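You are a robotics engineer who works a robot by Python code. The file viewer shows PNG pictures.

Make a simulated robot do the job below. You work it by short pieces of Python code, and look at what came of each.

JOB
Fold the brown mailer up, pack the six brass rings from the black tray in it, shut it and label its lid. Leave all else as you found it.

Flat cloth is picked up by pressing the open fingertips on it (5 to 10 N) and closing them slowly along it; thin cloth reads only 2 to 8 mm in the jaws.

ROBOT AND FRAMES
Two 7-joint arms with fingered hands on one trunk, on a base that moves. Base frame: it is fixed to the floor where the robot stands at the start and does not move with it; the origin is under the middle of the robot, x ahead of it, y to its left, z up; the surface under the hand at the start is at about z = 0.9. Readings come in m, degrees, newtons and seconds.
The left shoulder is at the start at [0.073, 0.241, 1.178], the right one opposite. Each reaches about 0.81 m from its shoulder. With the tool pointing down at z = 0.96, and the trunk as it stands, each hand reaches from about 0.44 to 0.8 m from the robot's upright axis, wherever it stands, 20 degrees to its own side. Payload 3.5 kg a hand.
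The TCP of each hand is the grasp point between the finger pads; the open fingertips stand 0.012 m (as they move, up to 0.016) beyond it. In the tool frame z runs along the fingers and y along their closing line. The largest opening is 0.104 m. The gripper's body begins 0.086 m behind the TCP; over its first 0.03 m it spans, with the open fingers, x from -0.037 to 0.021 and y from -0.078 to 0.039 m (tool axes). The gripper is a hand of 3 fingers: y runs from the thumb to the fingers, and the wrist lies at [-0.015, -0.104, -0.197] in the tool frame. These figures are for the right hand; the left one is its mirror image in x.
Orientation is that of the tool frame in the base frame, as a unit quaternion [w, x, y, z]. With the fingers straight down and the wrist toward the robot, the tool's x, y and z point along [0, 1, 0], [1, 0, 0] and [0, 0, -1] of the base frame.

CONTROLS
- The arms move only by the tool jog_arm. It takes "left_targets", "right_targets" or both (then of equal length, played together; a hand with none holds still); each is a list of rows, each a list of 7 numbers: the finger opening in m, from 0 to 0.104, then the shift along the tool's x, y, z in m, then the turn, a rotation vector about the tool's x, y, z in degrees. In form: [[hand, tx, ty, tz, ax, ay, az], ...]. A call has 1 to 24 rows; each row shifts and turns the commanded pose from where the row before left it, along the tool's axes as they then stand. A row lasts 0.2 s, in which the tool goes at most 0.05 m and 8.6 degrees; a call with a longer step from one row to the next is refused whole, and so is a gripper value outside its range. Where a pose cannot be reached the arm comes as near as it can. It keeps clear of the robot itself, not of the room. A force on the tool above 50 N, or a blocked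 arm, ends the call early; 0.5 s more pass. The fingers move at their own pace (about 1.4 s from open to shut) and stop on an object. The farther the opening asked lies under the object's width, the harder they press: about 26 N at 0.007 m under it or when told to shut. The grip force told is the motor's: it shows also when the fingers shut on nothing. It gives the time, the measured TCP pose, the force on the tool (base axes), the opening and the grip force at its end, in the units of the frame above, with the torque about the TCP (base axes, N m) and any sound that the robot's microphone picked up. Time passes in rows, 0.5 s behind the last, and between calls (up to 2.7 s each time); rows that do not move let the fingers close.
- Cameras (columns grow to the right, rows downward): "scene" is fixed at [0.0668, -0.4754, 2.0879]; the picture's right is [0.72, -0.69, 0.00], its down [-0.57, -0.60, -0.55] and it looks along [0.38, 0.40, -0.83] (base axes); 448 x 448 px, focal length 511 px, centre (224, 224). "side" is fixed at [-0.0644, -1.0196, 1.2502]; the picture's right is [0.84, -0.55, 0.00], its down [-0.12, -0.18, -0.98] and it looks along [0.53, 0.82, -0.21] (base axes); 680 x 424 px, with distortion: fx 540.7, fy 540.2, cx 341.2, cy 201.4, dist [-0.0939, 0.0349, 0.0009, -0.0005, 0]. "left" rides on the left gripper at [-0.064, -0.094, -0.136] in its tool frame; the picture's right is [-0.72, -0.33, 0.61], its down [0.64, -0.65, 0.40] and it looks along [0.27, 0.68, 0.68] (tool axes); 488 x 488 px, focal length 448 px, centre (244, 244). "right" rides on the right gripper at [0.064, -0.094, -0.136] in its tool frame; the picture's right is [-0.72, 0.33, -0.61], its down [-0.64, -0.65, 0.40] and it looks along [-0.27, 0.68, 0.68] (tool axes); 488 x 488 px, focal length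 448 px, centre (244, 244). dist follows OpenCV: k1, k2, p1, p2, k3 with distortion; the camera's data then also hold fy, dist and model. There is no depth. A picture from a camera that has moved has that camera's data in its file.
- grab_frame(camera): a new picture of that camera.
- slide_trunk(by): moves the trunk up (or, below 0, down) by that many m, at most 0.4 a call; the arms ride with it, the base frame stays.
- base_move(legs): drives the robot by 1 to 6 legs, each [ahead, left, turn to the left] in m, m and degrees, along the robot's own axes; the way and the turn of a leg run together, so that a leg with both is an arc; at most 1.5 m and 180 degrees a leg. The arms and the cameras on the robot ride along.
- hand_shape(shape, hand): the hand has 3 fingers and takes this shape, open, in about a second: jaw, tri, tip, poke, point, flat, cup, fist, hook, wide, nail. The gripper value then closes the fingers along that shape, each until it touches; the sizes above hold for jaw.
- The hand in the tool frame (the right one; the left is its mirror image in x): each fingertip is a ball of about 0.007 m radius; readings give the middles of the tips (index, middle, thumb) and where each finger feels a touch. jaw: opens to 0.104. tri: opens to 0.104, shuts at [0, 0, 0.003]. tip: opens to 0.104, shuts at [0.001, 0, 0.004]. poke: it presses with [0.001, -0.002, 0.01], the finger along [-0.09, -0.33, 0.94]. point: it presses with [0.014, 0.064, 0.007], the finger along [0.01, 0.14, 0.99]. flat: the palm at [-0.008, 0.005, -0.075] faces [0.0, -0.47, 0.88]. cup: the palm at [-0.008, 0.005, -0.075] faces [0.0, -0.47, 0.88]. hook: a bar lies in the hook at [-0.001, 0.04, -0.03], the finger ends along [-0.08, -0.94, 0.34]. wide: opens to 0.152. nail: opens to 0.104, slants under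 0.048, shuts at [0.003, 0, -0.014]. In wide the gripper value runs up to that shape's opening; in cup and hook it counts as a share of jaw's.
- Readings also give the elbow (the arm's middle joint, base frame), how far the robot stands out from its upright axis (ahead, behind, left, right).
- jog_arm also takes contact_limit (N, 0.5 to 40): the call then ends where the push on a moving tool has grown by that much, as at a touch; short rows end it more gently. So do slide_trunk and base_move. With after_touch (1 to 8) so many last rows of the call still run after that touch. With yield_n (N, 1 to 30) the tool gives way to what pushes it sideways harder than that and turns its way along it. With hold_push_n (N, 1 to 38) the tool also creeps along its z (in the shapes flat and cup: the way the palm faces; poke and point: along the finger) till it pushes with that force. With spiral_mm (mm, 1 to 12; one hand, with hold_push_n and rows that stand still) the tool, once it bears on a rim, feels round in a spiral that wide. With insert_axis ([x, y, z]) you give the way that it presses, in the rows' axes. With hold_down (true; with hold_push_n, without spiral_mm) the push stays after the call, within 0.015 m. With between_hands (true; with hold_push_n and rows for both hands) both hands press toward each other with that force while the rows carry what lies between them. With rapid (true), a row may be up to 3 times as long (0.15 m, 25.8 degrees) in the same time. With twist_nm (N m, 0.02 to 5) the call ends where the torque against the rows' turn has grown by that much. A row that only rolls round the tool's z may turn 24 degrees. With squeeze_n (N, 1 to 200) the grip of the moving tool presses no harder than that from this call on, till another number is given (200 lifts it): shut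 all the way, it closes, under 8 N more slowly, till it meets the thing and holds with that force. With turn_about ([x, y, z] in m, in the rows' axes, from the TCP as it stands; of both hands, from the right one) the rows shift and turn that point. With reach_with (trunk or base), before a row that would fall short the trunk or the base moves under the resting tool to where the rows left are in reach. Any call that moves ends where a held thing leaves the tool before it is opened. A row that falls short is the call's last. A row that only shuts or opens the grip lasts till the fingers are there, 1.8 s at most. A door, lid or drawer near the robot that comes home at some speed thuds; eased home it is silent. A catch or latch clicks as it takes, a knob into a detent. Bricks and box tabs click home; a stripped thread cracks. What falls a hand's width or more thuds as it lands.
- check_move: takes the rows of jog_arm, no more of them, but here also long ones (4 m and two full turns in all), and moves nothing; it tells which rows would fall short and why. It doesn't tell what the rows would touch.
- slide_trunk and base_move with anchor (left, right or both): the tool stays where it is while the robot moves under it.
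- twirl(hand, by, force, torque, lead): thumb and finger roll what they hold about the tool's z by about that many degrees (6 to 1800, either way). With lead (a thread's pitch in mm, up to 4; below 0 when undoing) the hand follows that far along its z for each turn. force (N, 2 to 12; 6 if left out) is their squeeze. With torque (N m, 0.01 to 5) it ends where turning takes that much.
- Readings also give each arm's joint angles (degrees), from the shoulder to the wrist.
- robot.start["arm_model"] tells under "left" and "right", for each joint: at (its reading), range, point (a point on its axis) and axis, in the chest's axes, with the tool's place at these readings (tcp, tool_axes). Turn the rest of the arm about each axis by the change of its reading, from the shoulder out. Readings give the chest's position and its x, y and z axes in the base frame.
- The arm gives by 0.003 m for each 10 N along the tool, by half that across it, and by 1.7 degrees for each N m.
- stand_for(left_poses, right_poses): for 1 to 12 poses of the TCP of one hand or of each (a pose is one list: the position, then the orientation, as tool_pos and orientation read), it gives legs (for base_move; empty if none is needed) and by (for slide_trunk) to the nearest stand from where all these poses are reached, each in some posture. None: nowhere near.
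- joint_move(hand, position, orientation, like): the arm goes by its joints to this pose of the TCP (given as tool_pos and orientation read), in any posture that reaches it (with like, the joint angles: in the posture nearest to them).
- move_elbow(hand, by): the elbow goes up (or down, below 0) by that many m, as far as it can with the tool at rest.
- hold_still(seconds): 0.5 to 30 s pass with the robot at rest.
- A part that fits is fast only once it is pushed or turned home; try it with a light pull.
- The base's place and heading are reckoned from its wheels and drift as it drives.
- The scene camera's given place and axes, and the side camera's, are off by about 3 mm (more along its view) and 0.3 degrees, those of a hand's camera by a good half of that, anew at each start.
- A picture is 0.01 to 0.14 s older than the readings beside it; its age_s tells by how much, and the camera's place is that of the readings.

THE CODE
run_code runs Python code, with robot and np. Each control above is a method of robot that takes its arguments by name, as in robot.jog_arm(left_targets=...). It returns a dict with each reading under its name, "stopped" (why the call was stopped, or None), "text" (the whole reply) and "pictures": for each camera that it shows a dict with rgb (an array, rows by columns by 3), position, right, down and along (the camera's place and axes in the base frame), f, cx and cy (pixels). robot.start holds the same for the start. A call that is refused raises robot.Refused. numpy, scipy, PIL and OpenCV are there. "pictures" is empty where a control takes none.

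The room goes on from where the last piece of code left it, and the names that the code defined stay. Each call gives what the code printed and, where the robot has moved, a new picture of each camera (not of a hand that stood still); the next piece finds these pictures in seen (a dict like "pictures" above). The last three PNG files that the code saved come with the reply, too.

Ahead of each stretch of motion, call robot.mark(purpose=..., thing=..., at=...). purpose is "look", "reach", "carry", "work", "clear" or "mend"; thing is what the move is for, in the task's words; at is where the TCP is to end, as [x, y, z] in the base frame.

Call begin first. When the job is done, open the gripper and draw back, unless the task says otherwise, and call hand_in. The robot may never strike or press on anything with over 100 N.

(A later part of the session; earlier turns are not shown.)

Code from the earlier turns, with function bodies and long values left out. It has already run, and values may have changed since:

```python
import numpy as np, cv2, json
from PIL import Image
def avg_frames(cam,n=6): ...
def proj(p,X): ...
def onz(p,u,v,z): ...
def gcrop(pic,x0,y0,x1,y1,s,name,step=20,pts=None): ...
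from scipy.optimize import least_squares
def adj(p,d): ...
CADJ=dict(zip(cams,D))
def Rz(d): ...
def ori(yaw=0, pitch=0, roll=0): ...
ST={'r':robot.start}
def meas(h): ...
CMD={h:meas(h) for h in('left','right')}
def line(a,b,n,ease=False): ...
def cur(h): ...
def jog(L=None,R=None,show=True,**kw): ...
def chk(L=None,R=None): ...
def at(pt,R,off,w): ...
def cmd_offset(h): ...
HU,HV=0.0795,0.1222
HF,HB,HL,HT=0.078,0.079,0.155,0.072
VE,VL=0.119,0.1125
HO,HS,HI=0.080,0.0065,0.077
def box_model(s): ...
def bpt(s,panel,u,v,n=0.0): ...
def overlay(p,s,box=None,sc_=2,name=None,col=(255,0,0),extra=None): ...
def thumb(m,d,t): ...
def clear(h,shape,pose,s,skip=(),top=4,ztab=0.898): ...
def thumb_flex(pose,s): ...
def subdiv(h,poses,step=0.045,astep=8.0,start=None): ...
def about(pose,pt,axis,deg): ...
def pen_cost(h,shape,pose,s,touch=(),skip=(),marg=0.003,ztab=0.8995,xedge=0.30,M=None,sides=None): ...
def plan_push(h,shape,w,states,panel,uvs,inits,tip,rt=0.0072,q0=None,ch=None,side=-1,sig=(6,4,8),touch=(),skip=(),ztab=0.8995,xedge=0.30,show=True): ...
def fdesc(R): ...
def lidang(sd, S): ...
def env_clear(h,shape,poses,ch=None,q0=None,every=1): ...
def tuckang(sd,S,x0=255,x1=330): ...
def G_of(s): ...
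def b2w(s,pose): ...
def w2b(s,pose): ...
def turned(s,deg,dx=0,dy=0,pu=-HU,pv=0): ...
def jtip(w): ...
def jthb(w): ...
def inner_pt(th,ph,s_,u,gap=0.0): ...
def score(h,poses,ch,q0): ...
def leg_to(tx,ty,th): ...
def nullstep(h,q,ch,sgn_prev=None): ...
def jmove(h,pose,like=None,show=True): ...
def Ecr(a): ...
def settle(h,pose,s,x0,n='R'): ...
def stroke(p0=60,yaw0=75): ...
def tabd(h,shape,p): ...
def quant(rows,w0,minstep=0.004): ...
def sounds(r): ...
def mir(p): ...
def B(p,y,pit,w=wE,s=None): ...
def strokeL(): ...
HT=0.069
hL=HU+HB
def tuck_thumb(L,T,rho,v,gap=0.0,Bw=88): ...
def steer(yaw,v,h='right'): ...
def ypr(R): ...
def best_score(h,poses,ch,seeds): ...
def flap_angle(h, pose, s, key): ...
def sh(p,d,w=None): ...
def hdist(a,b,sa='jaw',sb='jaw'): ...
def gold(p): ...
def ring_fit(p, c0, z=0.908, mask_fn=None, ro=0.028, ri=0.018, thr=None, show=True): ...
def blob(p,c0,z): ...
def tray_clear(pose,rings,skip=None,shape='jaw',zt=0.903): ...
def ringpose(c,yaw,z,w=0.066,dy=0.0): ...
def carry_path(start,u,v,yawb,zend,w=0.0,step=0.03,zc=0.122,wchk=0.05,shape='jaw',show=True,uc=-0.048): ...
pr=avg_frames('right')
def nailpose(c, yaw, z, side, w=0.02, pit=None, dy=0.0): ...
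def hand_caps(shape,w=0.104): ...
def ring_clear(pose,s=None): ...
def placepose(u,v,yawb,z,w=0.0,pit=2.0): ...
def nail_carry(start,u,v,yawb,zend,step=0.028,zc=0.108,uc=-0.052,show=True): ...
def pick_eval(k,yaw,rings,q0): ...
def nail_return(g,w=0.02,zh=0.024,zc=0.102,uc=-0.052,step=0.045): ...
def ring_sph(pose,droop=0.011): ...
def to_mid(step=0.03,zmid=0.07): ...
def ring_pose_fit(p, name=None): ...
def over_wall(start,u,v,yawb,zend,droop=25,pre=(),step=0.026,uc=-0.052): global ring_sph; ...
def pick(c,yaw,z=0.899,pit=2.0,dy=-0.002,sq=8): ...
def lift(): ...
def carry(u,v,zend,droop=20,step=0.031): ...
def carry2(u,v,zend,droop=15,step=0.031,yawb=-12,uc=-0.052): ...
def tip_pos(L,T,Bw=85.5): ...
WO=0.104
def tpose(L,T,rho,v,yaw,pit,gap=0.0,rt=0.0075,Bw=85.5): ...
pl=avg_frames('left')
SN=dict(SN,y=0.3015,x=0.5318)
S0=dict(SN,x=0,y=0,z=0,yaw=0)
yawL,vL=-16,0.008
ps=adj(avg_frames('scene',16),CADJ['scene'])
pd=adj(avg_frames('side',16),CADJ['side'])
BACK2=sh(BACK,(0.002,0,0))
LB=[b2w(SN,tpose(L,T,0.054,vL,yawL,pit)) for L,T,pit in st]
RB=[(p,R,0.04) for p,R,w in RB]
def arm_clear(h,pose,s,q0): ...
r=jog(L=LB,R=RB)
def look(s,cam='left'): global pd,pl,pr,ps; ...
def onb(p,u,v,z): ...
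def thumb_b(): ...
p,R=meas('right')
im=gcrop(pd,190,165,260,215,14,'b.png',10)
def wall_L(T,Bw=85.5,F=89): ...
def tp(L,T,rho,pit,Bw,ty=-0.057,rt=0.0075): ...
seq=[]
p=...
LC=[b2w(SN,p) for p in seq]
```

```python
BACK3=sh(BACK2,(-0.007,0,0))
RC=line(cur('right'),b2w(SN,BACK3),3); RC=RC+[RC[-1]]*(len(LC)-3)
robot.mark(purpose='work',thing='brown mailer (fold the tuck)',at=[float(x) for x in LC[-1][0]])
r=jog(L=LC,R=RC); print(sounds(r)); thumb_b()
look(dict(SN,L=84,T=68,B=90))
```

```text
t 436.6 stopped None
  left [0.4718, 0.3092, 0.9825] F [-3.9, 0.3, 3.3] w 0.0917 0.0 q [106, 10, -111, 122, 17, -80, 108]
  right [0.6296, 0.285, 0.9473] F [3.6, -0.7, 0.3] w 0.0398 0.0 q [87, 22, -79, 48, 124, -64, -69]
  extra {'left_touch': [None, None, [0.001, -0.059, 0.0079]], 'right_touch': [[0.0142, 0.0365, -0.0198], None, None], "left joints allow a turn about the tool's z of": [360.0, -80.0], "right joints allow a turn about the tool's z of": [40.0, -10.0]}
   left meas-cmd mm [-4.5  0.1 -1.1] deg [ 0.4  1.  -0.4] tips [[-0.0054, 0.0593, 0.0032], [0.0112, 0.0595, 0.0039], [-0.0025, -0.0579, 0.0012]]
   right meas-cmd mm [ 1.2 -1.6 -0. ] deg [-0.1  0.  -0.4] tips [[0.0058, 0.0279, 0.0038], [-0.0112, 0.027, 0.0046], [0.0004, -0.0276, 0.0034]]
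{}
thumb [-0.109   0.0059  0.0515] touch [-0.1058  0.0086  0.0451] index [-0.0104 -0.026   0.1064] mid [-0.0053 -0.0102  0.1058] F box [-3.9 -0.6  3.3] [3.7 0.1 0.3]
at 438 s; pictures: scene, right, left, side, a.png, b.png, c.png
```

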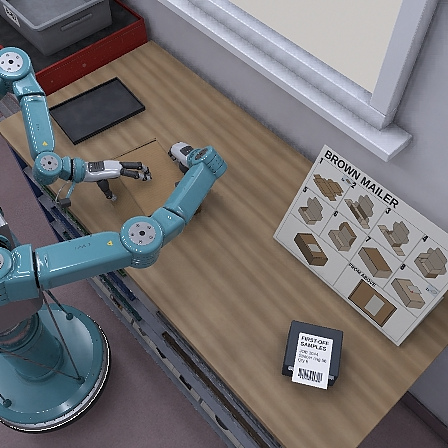

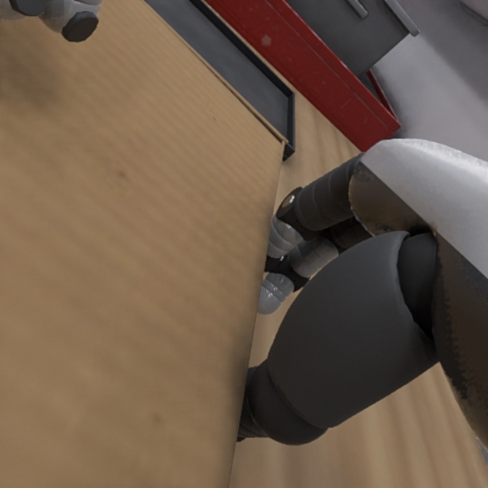

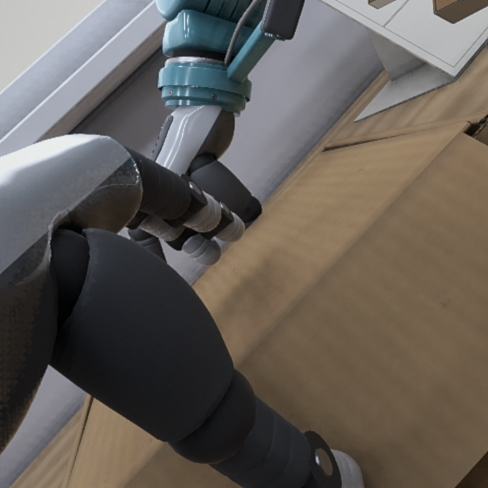

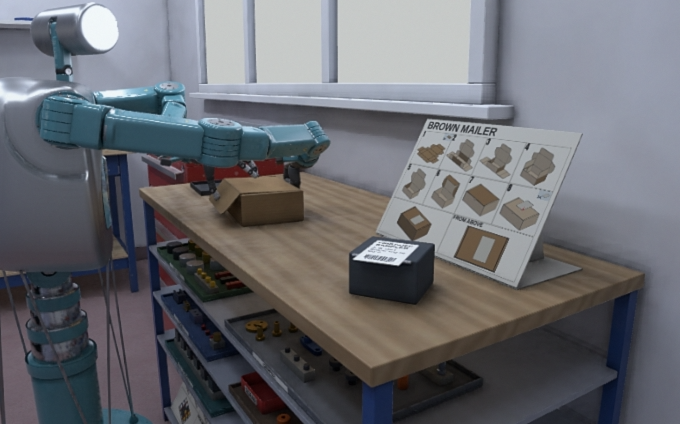

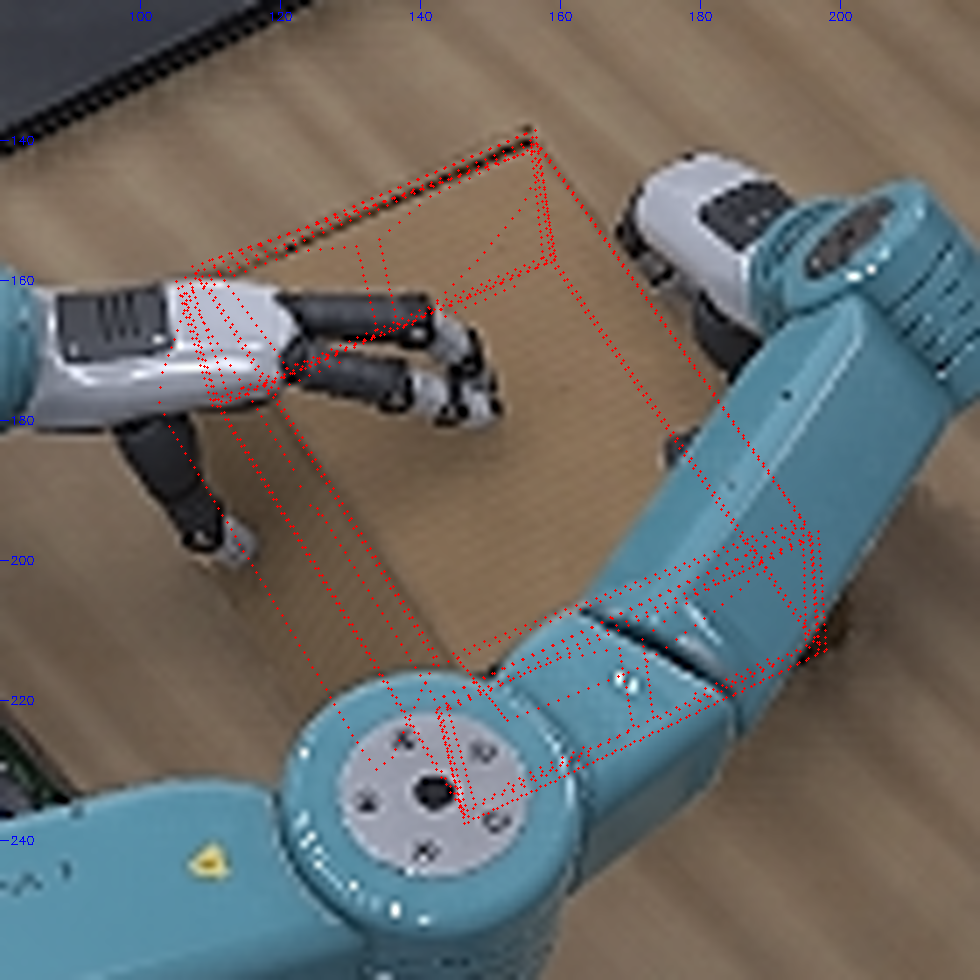

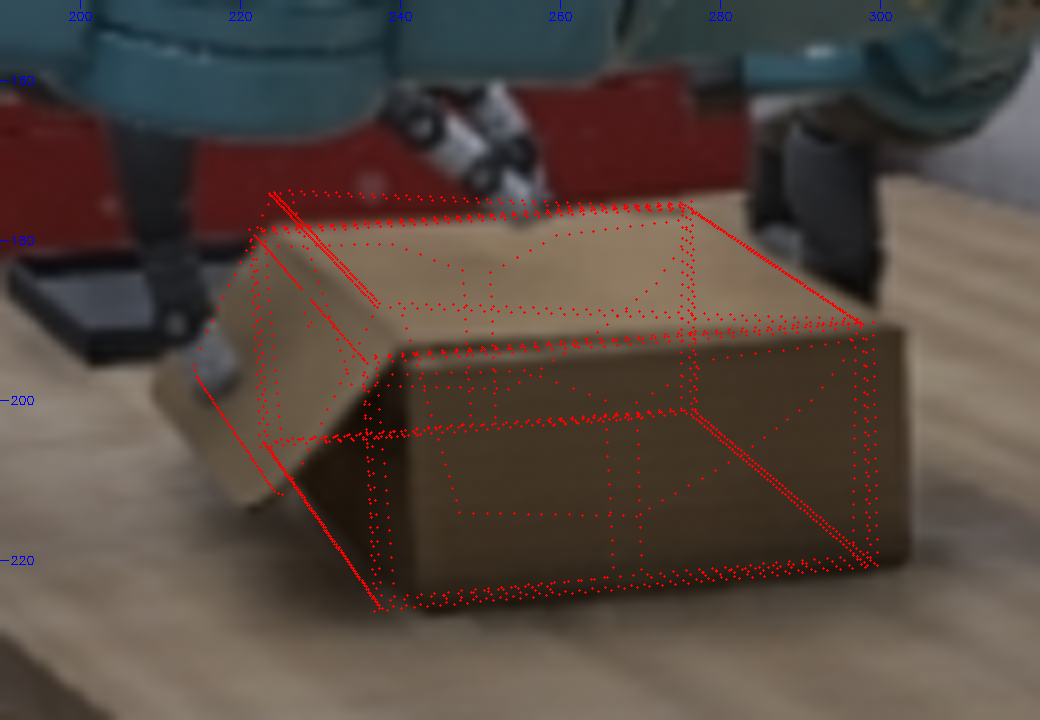

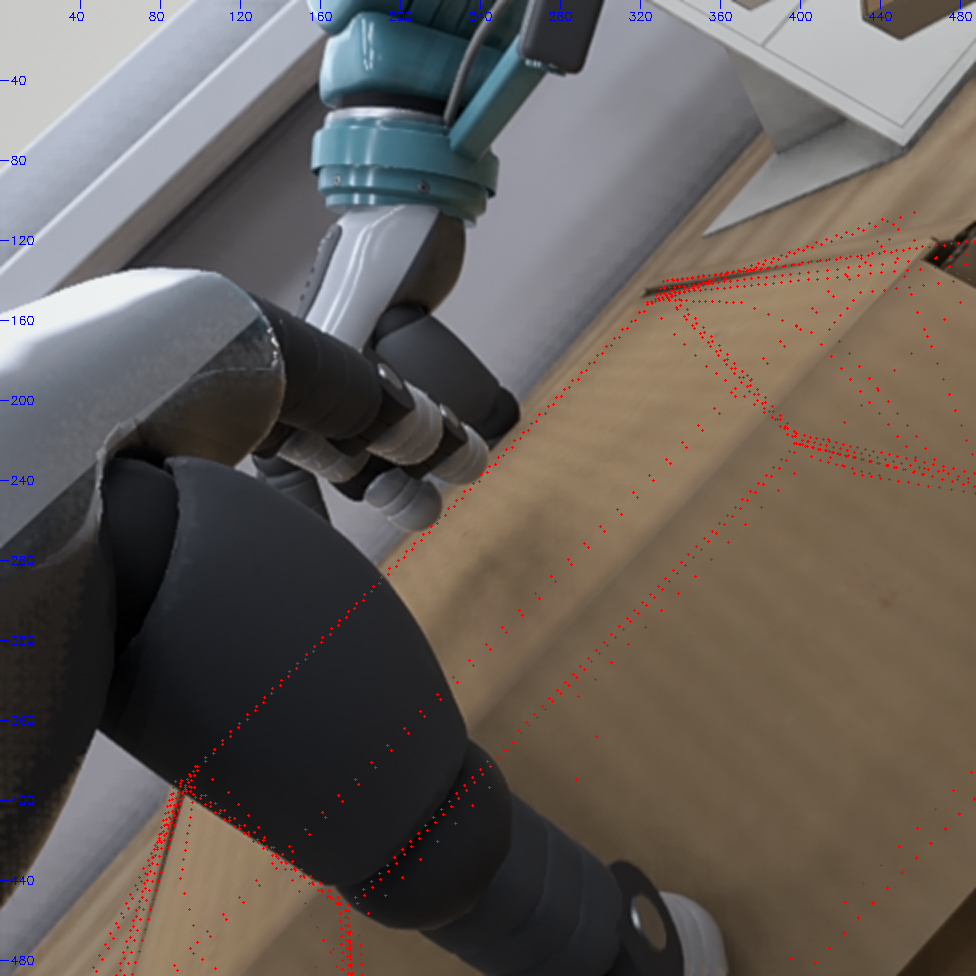

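```python
def fit2(s,free,pts,lines=(),prior=None):
    # pts: (pic,panel,(u,v,n),px,py); lines: (pic,panel,(u,v,n),(u,v,n),px,py)
    def f(x):
        t=dict(s); t.update(zip(free,x)); M=box_model(t); r=[]
        W=lambda k,a:(M[k][0]@np.array([a[0],a[1],a[2],1]))[:3]
        for p,k,a,u,v in pts: r+=list((proj(p,W(k,a))-[u,v])*(0.4 if p is pl or p is pr else 1))
        for p,k,a,b,u,v in lines:
            A_,B_=proj(p,W(k,a)),proj(p,W(k,b)); n=np.array([B_[1]-A_[1],A_[0]-B_[0]]); n/=np.linalg.norm(n); r.append((np.array([u,v])-A_)@n*(0.4 if p is pl or p is pr else 1))
        for k,(m,sg) in (prior or {}).items(): r.append((t[k]-m)/sg)
        return np.array(r)
    so=least_squares(f,[s[k] for k in free],x_scale=[0.001 if k in'xyz' else 0.5 for k in free],loss='soft_l1'); t=dict(s); t.update(zip(free,[float(v) for v in so.x]))
    print({k:round(t[k],4) for k in free},'res',np.round(so.fun,1)); return t
th=-0.0025; tE=hL+HL; vT=HV+HO
def side_obs(fb,rb,rt,ft): return [(pd,'oR',(-0.081,-HV+0.0025,th),*fb),(pd,'oR',(0.081,-HV+0.0025,th),*rb),(pd,'oR',(0.081,-vT,th),*rt),(pd,'oR',(-0.081,-vT,th),*ft)]
pts=side_obs((242.3,226.5),(303.5,220.5),(303,191),(240.7,195.3))+[(ps,'oL',(0.081,vT,0),155.7,138.7),(pl,'L',(tE,-VL,th),463,129)]
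lines=[(pl,'T',(tE+HT,-0.05,th),(tE+HT,0.02,th),487,458),(pl,'T',(tE+HT,-0.05,th),(tE+HT,0.02,th),461,487),(pd,'T',(tE,-0.109,th),(tE+0.055,-0.109,th),226,207.5),(pd,'T',(tE,-0.109,th),(tE+0.055,-0.109,th),236,197),(pd,'T',(tE,0.109,th),(tE+0.055,0.109,th),216,187),
 (pd,'T',(tE+HT,-0.05,th),(tE+HT,0.02,th),214,205.5),(pr,'L',(hL,-0.05,th),(hL,0.1,th),283,143),(pr,'L',(hL,-0.05,th),(hL,0.1,th),230,486)]
s=fit2(dict(SN,L=89,T=48,B=90,F=90),['x','y','yaw','L','T','B'],pts,lines,prior={'B':(90,1.5),'y':(0.300,0.003)})
overlay(pd,s,(190,150,320,240),8,'b.png'); overlay(pl,s,None,2,'c.png');
```

```text
{'x': 0.5367, 'y': 0.3005, 'yaw': -9.8045, 'L': 90.229, 'T': 38.3142, 'B': 90.1064} res [-0.4  1.1  0.2  0.6  0.2 -1.2 -0.1 -0.3 -0.3 -0.9  2.3  1.1  0.9  0.7 -0.2 -1.3  0.4 -0.5 -0.8 -0.6  0.1  0.2]
at 438 s; pictures: b.png, c.png
```

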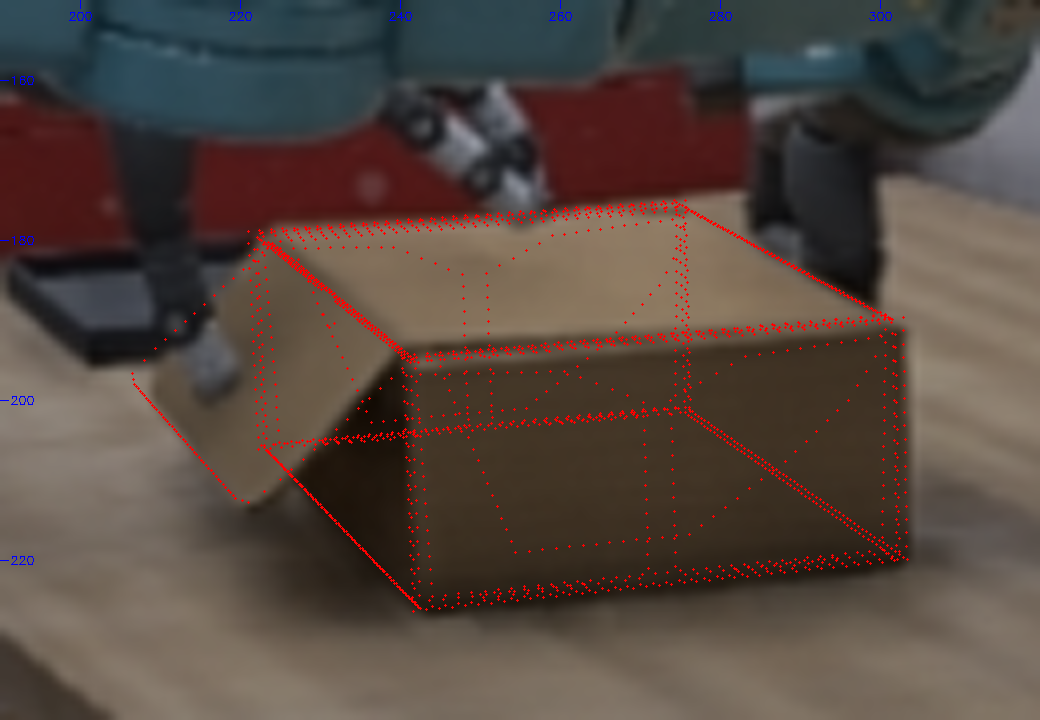

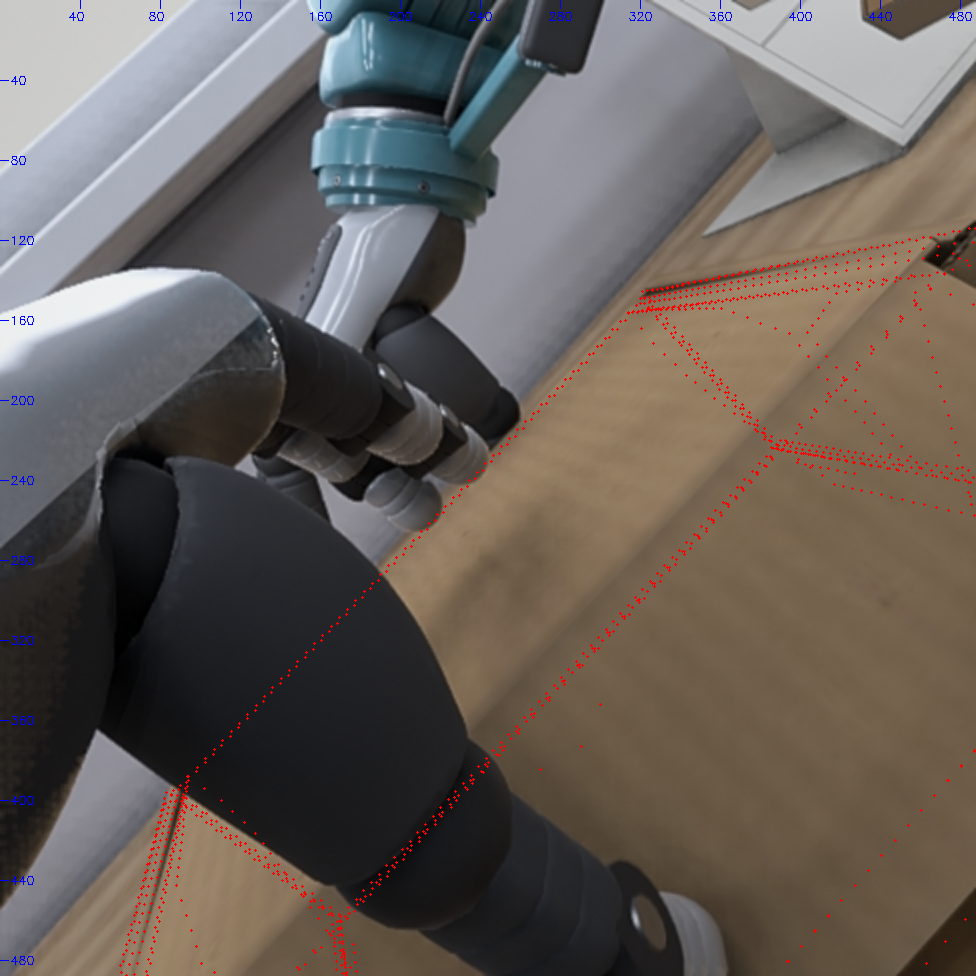

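```python
SN=dict(SN,x=0.537,y=0.3005,yaw=-10.2,B=90,F=90); S0=dict(SN,x=0,y=0,z=0,yaw=0)
thumb_b(); vL=0.006; yawL=-18
def tth(u,z,pit,ff=0.004): return at((u+ff,vL,z),ori(yawL,pit),np.array([-0.002,-0.059,0.002]),WO)
def thumb_at(L,T,rho=0.05): return bpt(dict(S0,L=L,T=T),'T',hL+HL+rho,0,-0.010)[[0,2]]
for L,T in[(89,55),(88,64),(86,72),(80,77),(73,82),(66,91),(61,100),(58,109),(63,109),(68,108)]:
    print(L,T,np.round(thumb_at(L,T),4),'tip',np.round(bpt(dict(S0,L=L,T=T),'T',hL+HL+HT,0,-0.0025)[[0,2]],4))
way=[(-0.111,0.048,30),(-0.107,0.046,30),(-0.1035,0.045,30),(-0.1005,0.046,30),(-0.099,0.052,29),(-0.0985,0.060,28),(-0.098,0.069,27),(-0.0975,0.078,26),(-0.0965,0.086,25)]
LD=[b2w(SN,tth(*w_)) for w_ in way]
print(np.round(w2b(SN,cur('left'))[0],4),np.round(w2b(SN,LD[0])[0],4))
for p,(L,T) in zip(LD,[(89,53),(88,60),(87,66),(86,72),(84,74),(81,76),(78,78),(75,80),(73,82)]): print(clear('left','jaw',p,dict(SN,L=L,T=T),top=3),hdist(p,cur('right')))
c=chk(L=LD)
```

```text
thumb [-0.1139  0.0109  0.0515] touch [-0.1106  0.0135  0.0451] index [-0.0169 -0.0254  0.1064] mid [-0.011  -0.0099  0.1058] F box [-3.9 -0.4  3.3] [ 3.7 -0.1  0.3]
89 55 [-0.1119  0.0451] tip [-0.117   0.0254]
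88 64 [-0.1066  0.0431] tip [-0.1089  0.0228]
86 72 [-0.102   0.0455] tip [-0.1021  0.0251]
80 77 [-0.1007  0.0621] tip [-0.1013  0.0416]
73 82 [-0.0978  0.0815] tip [-0.099   0.0611]
66 91 [-0.0897  0.0982] tip [-0.0902  0.0778]
61 100 [-0.0806  0.1085] tip [-0.0797  0.0881]
58 109 [-0.0717  0.1131] tip [-0.0687  0.0929]
63 109 [-0.0742  0.0998] tip [-0.0694  0.08  ]
68 108 [-0.0764  0.0865] tip [-0.0703  0.0671]
[-0.0613 -0.0022  0.0816] [-0.0587 -0.0076  0.0792]
[(-6, 'T', 'th3'), (17, 'F', 'th3'), (18, 'L', 'i3')] (73, 'm2', 'palm')
[(-7, 'T', 'th3'), (13, 'F', 'th3'), (14, 'L', 'i3')] (70, 'm2', 'palm')
[(-8, 'T', 'th3'), (10, 'F', 'th3'), (12, 'L', 'i3')] (66, 'm2', 'palm')
[(-7, 'T', 'th3'), (7, 'F', 'th3'), (12, 'L', 'i3')] (63, 'm2', 'palm')
[(-7, 'T', 'th3'), (6, 'F', 'th3'), (13, 'L', 'i3')] (60, 'm2', 'palm')
[(-8, 'T', 'th3'), (5, 'F', 'th3'), (15, 'L', 'i3')] (57, 'm2', 'palm')
[(-7, 'T', 'th3'), (5, 'F', 'th3'), (18, 'L', 'i3')] (55, 'm3', 'palm')
[(-6, 'T', 'th3'), (4, 'F', 'th3'), (21, 'L', 'i3')] (53, 'm3', 'palm')
[(-5, 'T', 'th3'), (6, 'F', 'th3'), (25, 'L', 'i3')] (50, 'm3', 'palm')
every row is in reach
at 440 s; pictures: scene, side
```

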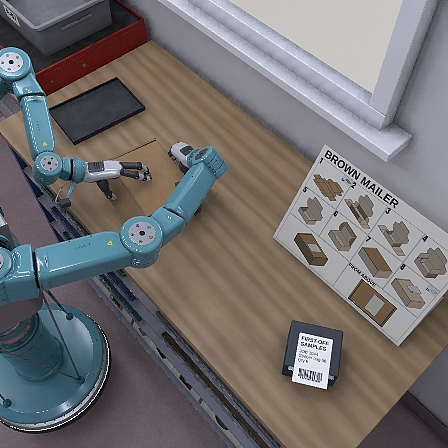

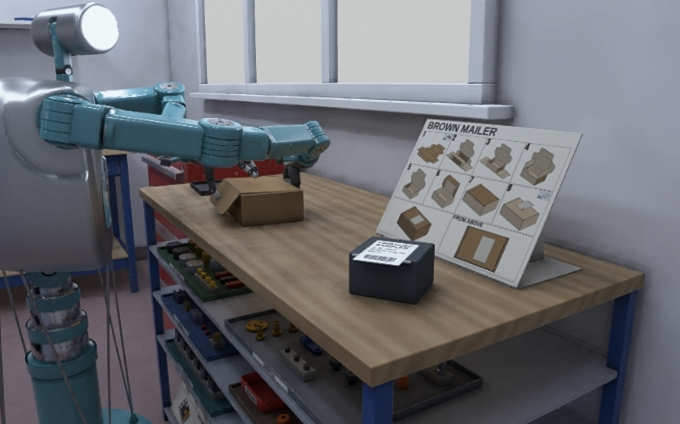

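```python
vL=0.011
LD=[b2w(SN,tth(*w_)) for w_ in way]
r=jog(L=LD[:6]); print(sounds(r)); thumb_b()
look(dict(SN,L=82,T=74))
```

```text
t 443.6 stopped None
  left [0.4875, 0.3056, 0.9899] F [-5.8, -0.1, 1.2] w 0.0924 0.0 q [106, 10, -109, 119, 21, -77, 106]
  right [0.63, 0.285, 0.9473] F [4.5, -0.7, -1.1] w 0.0405 0.0 q [88, 22, -79, 48, 124, -64, -69]
  extra {'left_touch': [None, None, [0.0007, -0.0556, 0.0064]], 'right_touch': [[0.0139, 0.037, -0.019], None, None], "left joints allow a turn about the tool's z of": [360.0, -90.0]}
   left meas-cmd mm [-4.5 -0.  -1.6] deg [ 0.1  0.7 -0.2] tips [[-0.0054, 0.0593, 0.0032], [0.0112, 0.0595, 0.0039], [-0.0011, -0.0592, 0.0012]]
{}
thumb [-0.0994  0.0113  0.0597] touch [-0.0936  0.0113  0.0567] index [ 0.0002 -0.0257  0.1123] mid [ 0.0058 -0.0101  0.1117] F box [-5.7 -1.1  1.2] [ 4.6  0.1 -1.1]
at 445 s; pictures: scene, left, side, a.png, b.png, c.png
```

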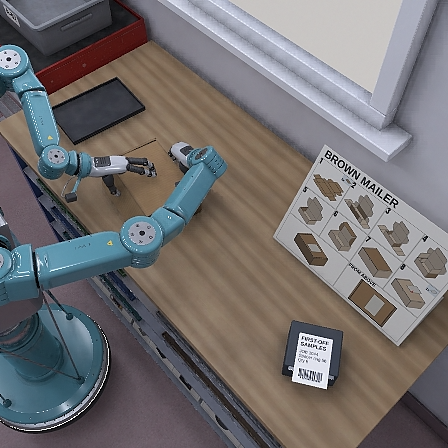

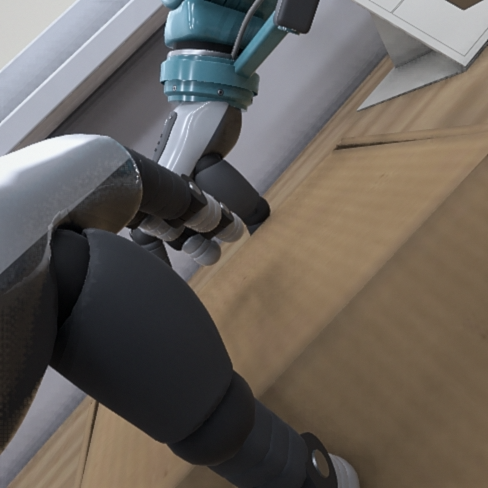

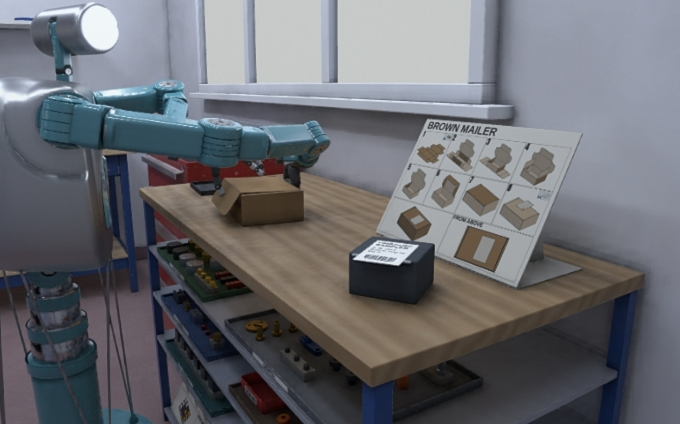

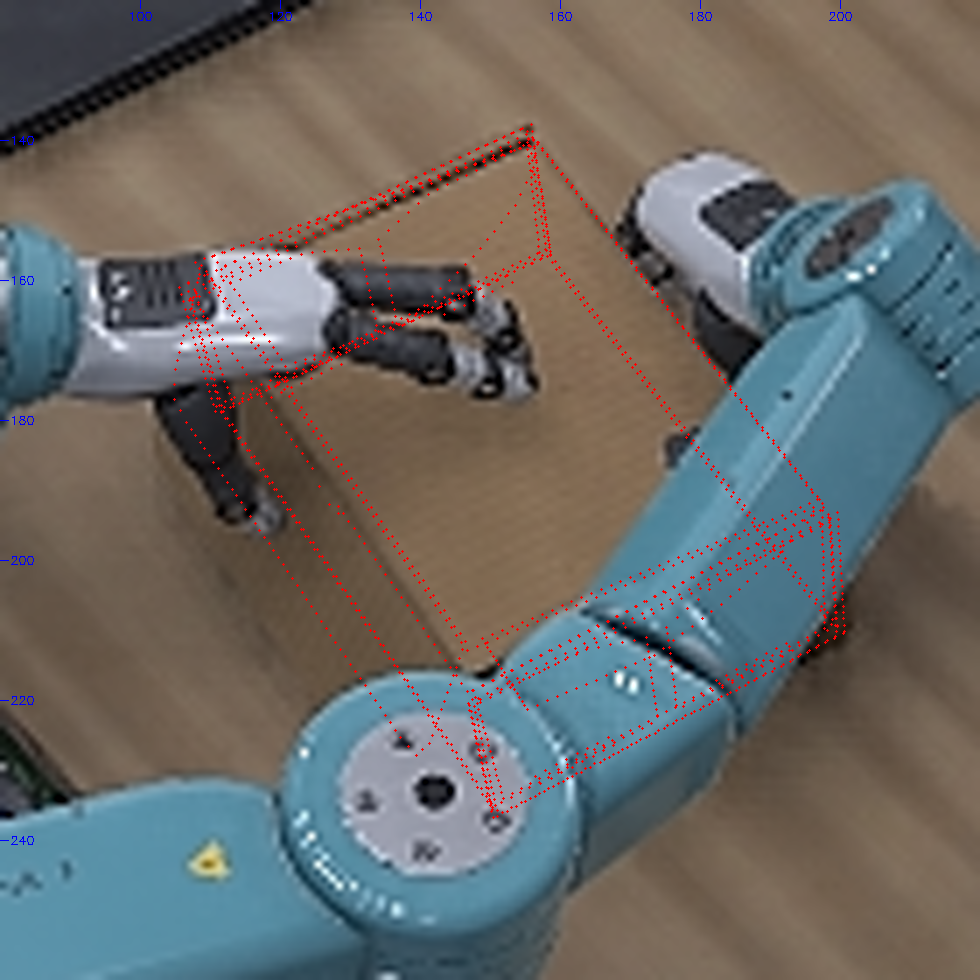

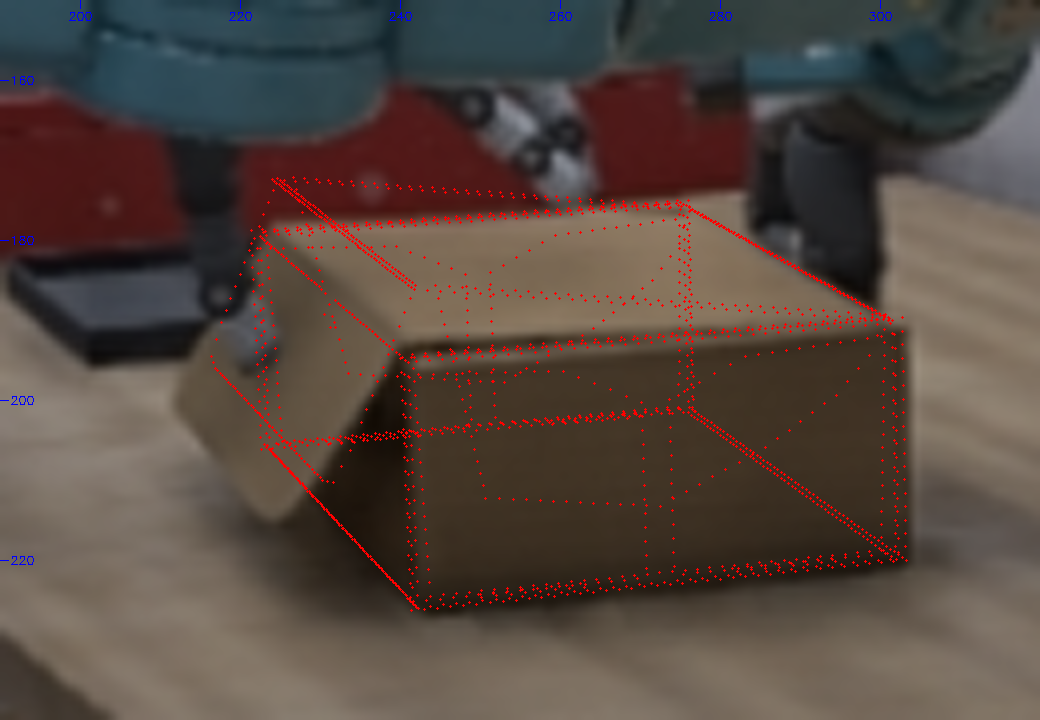

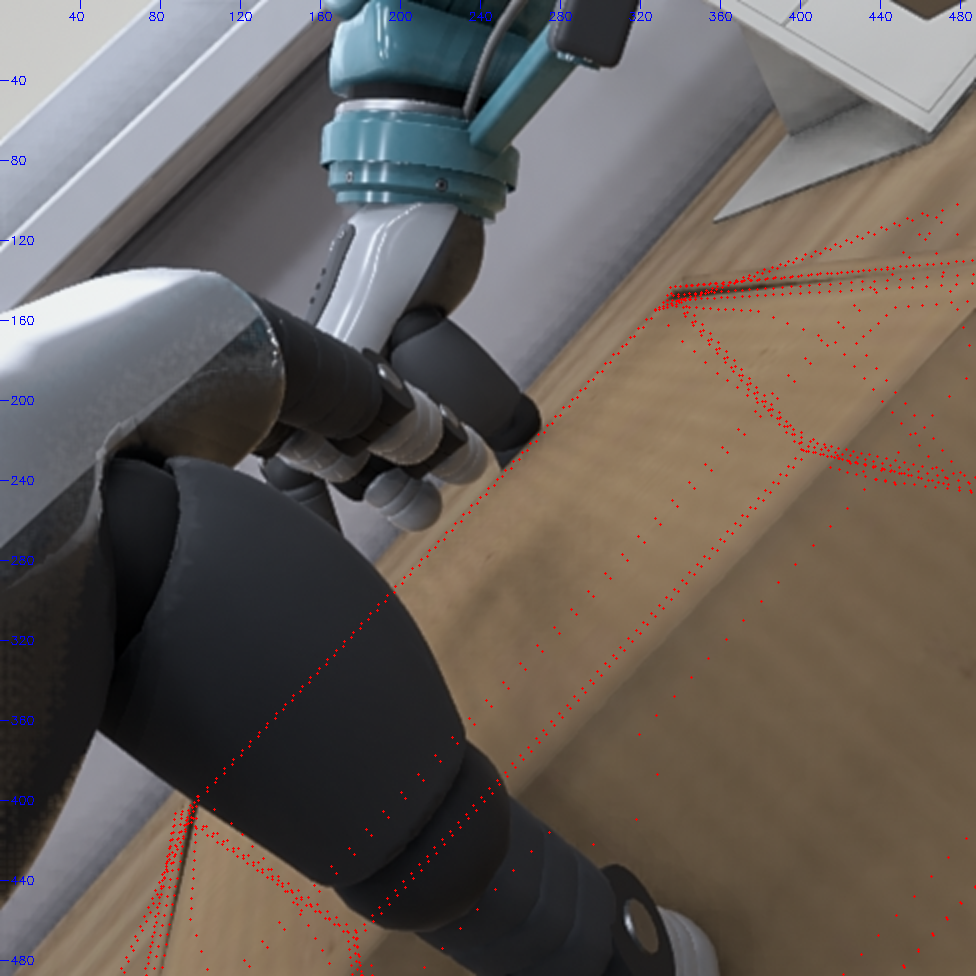

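```python
pts=side_obs((242.3,226.5),(303.5,220.5),(303,191),(240.7,195.3))+[(ps,'oL',(0.081,vT,0),155.7,138.7)]
lines=[(pd,'T',(tE,-0.109,th),(tE+0.055,-0.109,th),228,209.5),(pd,'T',(tE,-0.109,th),(tE+0.055,-0.109,th),237,197),(pd,'T',(tE,0.109,th),(tE+0.055,0.109,th),213.5,195),(pd,'T',(tE+HT,-0.05,th),(tE+HT,0.02,th),216.5,207),
 (pl,'L',(tE,-0.1,th),(tE,0.0,th),487,155),(pl,'L',(tE,-0.1,th),(tE,0.0,th),262,392),(pd,'L',(tE,-0.1,th),(tE,0.0,th),231,185.5)]
s=fit2(dict(SN,L=89,T=55),['x','yaw','L','T','B'],pts,lines,prior={'B':(90,1.5)})
print('crease',np.round(w2b(SN,(bpt(s,'L',tE,0),np.eye(3),0))[0],4))
way=[(-0.101,0.052,30),(-0.101,0.045,32),(-0.0995,0.039,33),(-0.097,0.036,34),(-0.0945,0.035,34),(-0.092,0.035,34)]
LE=[b2w(SN,tth(*w_,ff=0.0045)) for w_ in way]
print([clear('left','jaw',p,dict(SN,L=89,T=85),top=1,skip=('T',))[0] for p in LE]); c=chk(L=LE)
```

```text
{'x': 0.5373, 'yaw': -10.4018, 'L': 87.8592, 'T': 54.7739, 'B': 90.407} res [-0.7  1.1  0.1  0.7  0.1 -1.1 -0.5 -0.4  0.4 -1.  -0.5 -0.1  1.2  0.9  0.4 -1.1  1.6  0.3]
crease [-0.0757  0.0003  0.0812]
[(7, 'F', 'th3'), (7, 'F', 'th3'), (5, 'F', 'th3'), (3, 'F', 'th3'), (0, 'F', 'th3'), (-2, 'F', 'th3')]
every row is in reach
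at 447 s; pictures: scene, side
```

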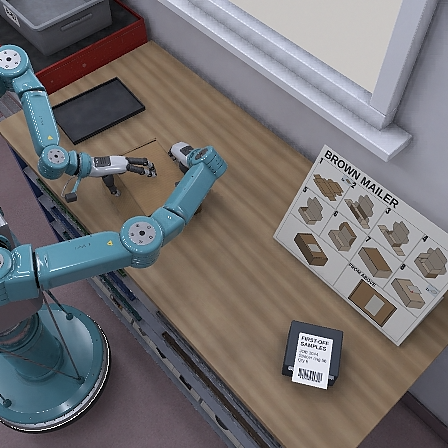

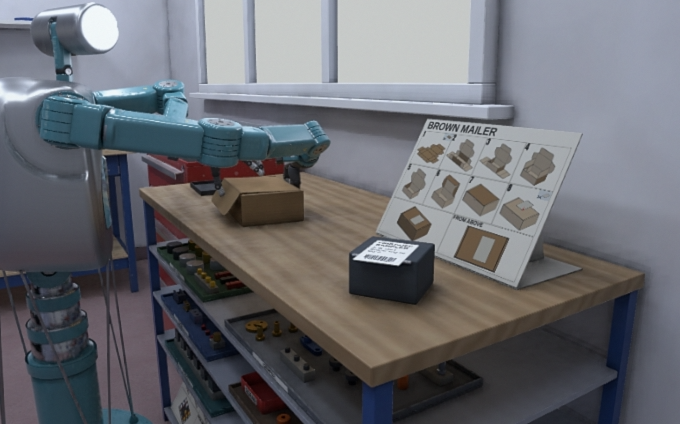

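```python
r=jog(L=LE); print(sounds(r)); thumb_b()
look(dict(SN,L=87,T=80))
```

```text
t 450.7 stopped None
  left [0.483, 0.3062, 0.9803] F [-16.7, 5.4, 26.2] w 0.0938 0.1 q [104, 10, -112, 120, 14, -79, 109]
  right [0.6297, 0.2851, 0.9471] F [8.6, -0.9, -1.1] w 0.0404 0.1 q [88, 22, -79, 48, 124, -64, -69]
  extra {'left_touch': [None, None, [0.0002, -0.0579, 0.0046]], 'right_touch': [[0.0145, 0.0372, -0.0192], None, [0.0096, -0.0401, -0.0421]], "left joints allow a turn about the tool's z of": [360.0, -90.0]}
   left meas-cmd mm [-12.9   0.2   8.6] deg [ 0.8  2.6 -0.5] tips [[-0.0054, 0.0593, 0.0032], [0.0112, 0.0595, 0.0039], [-0.0006, -0.0599, 0.0015]]
   (cmd reset to measured)
{}
thumb [-0.1022  0.0112  0.0458] touch [-0.0988  0.0109  0.0442] index [-0.0062 -0.0254  0.1065] mid [-0.0004 -0.0099  0.1058] F box [-17.4   2.4  26.2] [ 8.6  0.6 -1.1]
at 452 s; pictures: scene, left, side, a.png, b.png, c.png
```

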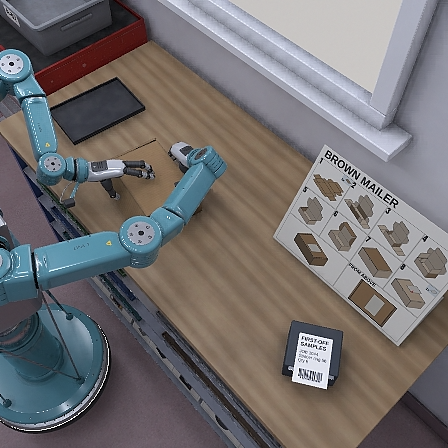

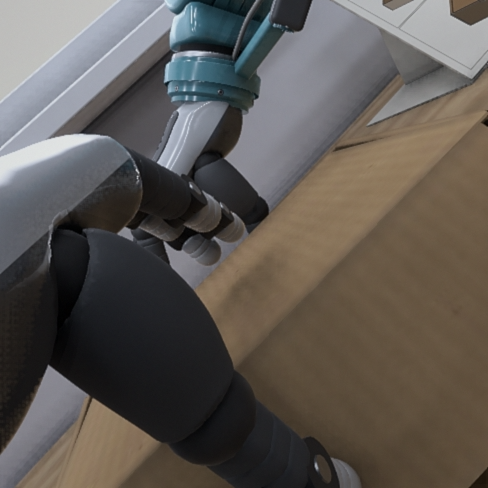

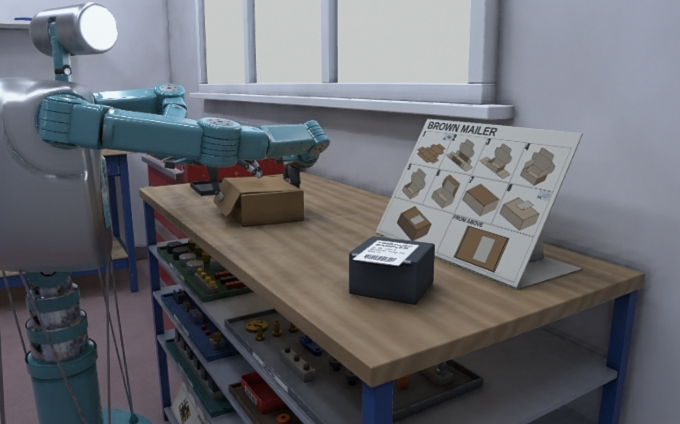

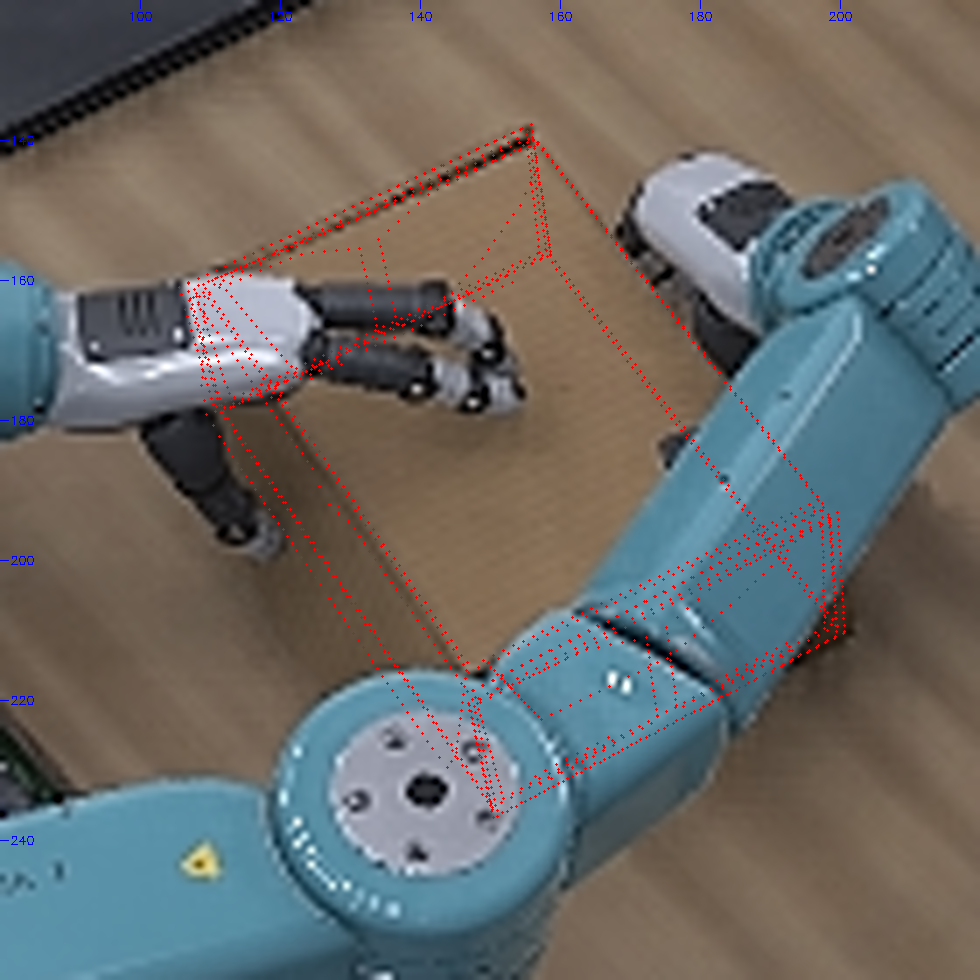

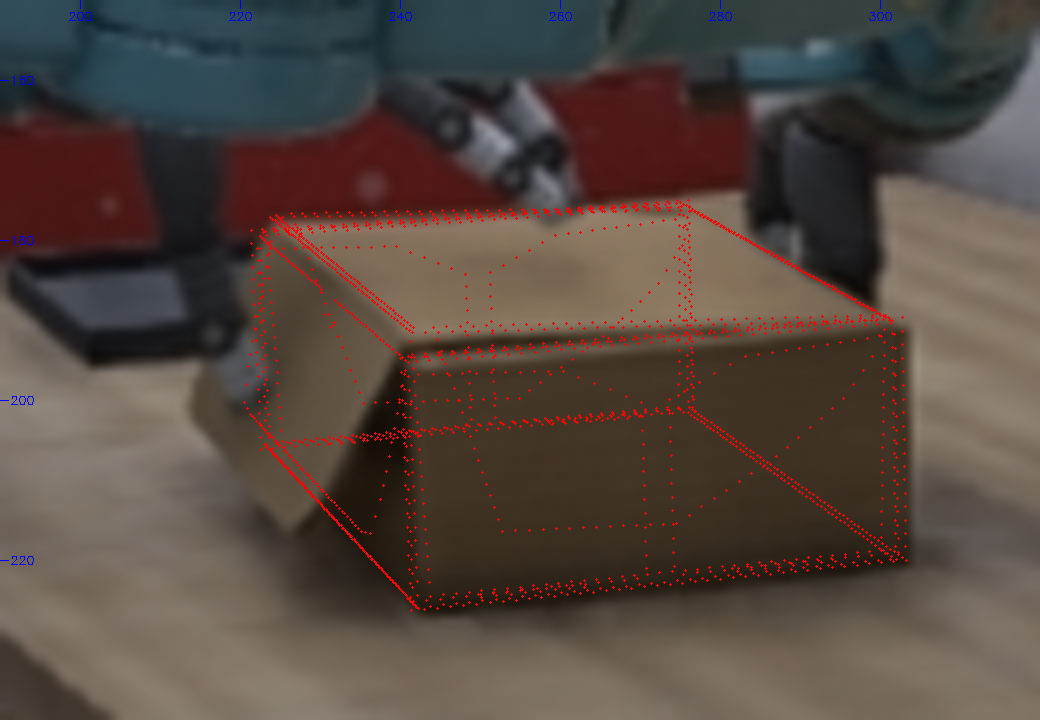

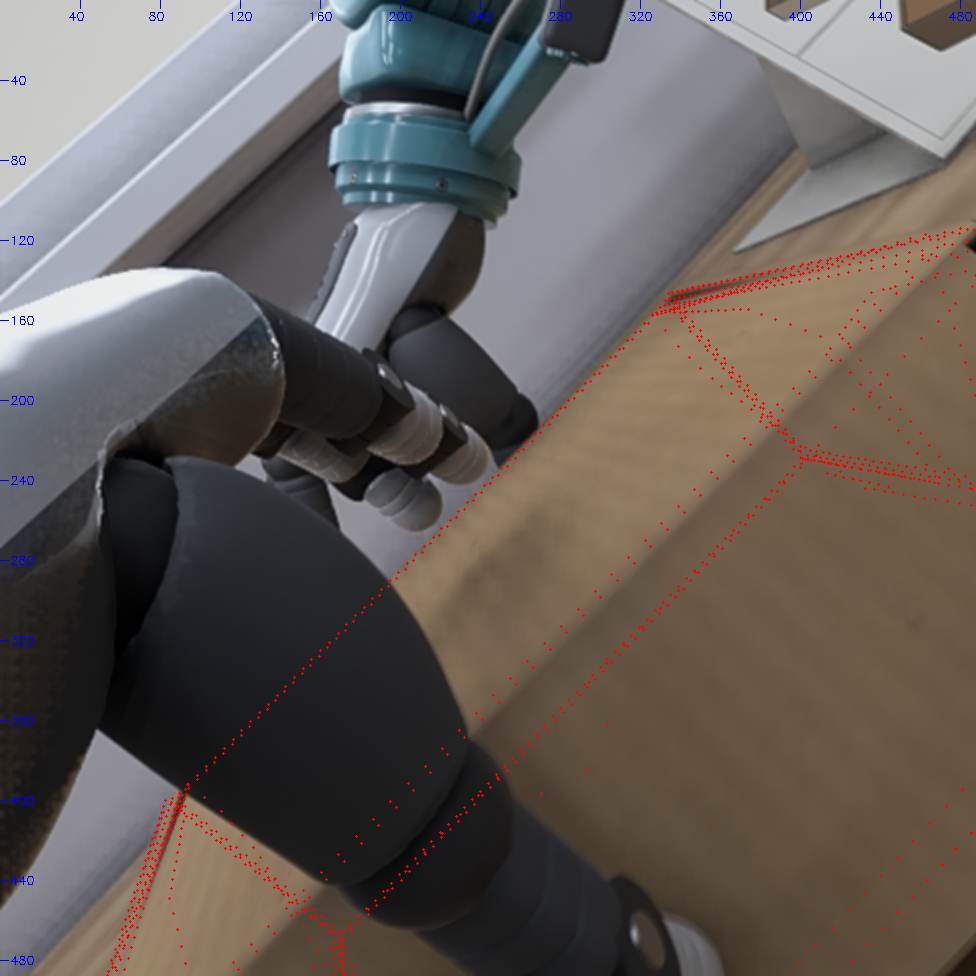

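```python
CMD['left']=(LE[-1][0],LE[-1][1]); print('cmd check',np.round(meas('left')[0]+cmd_offset('left')-CMD['left'][0],4))
way=[(-0.099,0.044,34,0.004),(-0.107,0.050,34,0.003),(-0.1125,0.048,35,0.002),(-0.1175,0.042,35.5,0.002),(-0.122,0.036,36,0.002),(-0.125,0.031,37,0.002),(-0.1255,0.0265,37.5,0.002)]
LF=[b2w(SN,tth(u,z,p,ff=f)) for u,z,p,f in way]
print([clear('left','jaw',p,dict(SN,L=87.5,T=55),top=2,skip=('T',)) for p in LF[-2:]]); c=chk(L=LF)
robot.mark(purpose='mend',thing='brown mailer (tuck)',at=[float(x) for x in LF[-1][0]])
r=jog(L=LF); print(sounds(r)); thumb_b()
look(dict(SN,L=87.5,T=54))
```

```text
cmd check [-0.0021  0.0009  0.0009]
[[(9, 'L', 'i3'), (25, 'table', 'th3')], [(6, 'L', 'i3'), (21, 'table', 'th3')]]
every row is in reach
t 455.9 stopped None
  left [0.4554, 0.3123, 0.9675] F [-0.9, 1.1, 3.3] w 0.0915 0.1 q [98, 8, -115, 125, 2, -90, 111]
  right [0.6302, 0.2856, 0.9468] F [2.1, -0.7, -0.8] w 0.0401 0.1 q [88, 22, -79, 48, 124, -64, -69]
  extra {'left_touch': [None, None, [0.0015, -0.0532, 0.0067]], 'right_touch': [[0.0154, 0.0365, -0.0191], None, None], "left joints allow a turn about the tool's z of": [360.0, -70.0]}
   left meas-cmd mm [-3.1 -1.1  1.5] deg [ 0.3  0.5 -0. ] tips [[-0.0054, 0.0593, 0.0032], [0.0112, 0.0595, 0.0039], [-0.0013, -0.0553, 0.0019]]
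{}
thumb [-0.1237  0.0092  0.0307] touch [-0.1185  0.0105  0.0282] index [-0.0372 -0.0232  0.0986] mid [-0.0315 -0.0076  0.0982] F box [-1.1  0.9  3.3] [ 2.2 -0.3 -0.8]
at 457 s; pictures: scene, left, side, a.png, b.png, c.png
```

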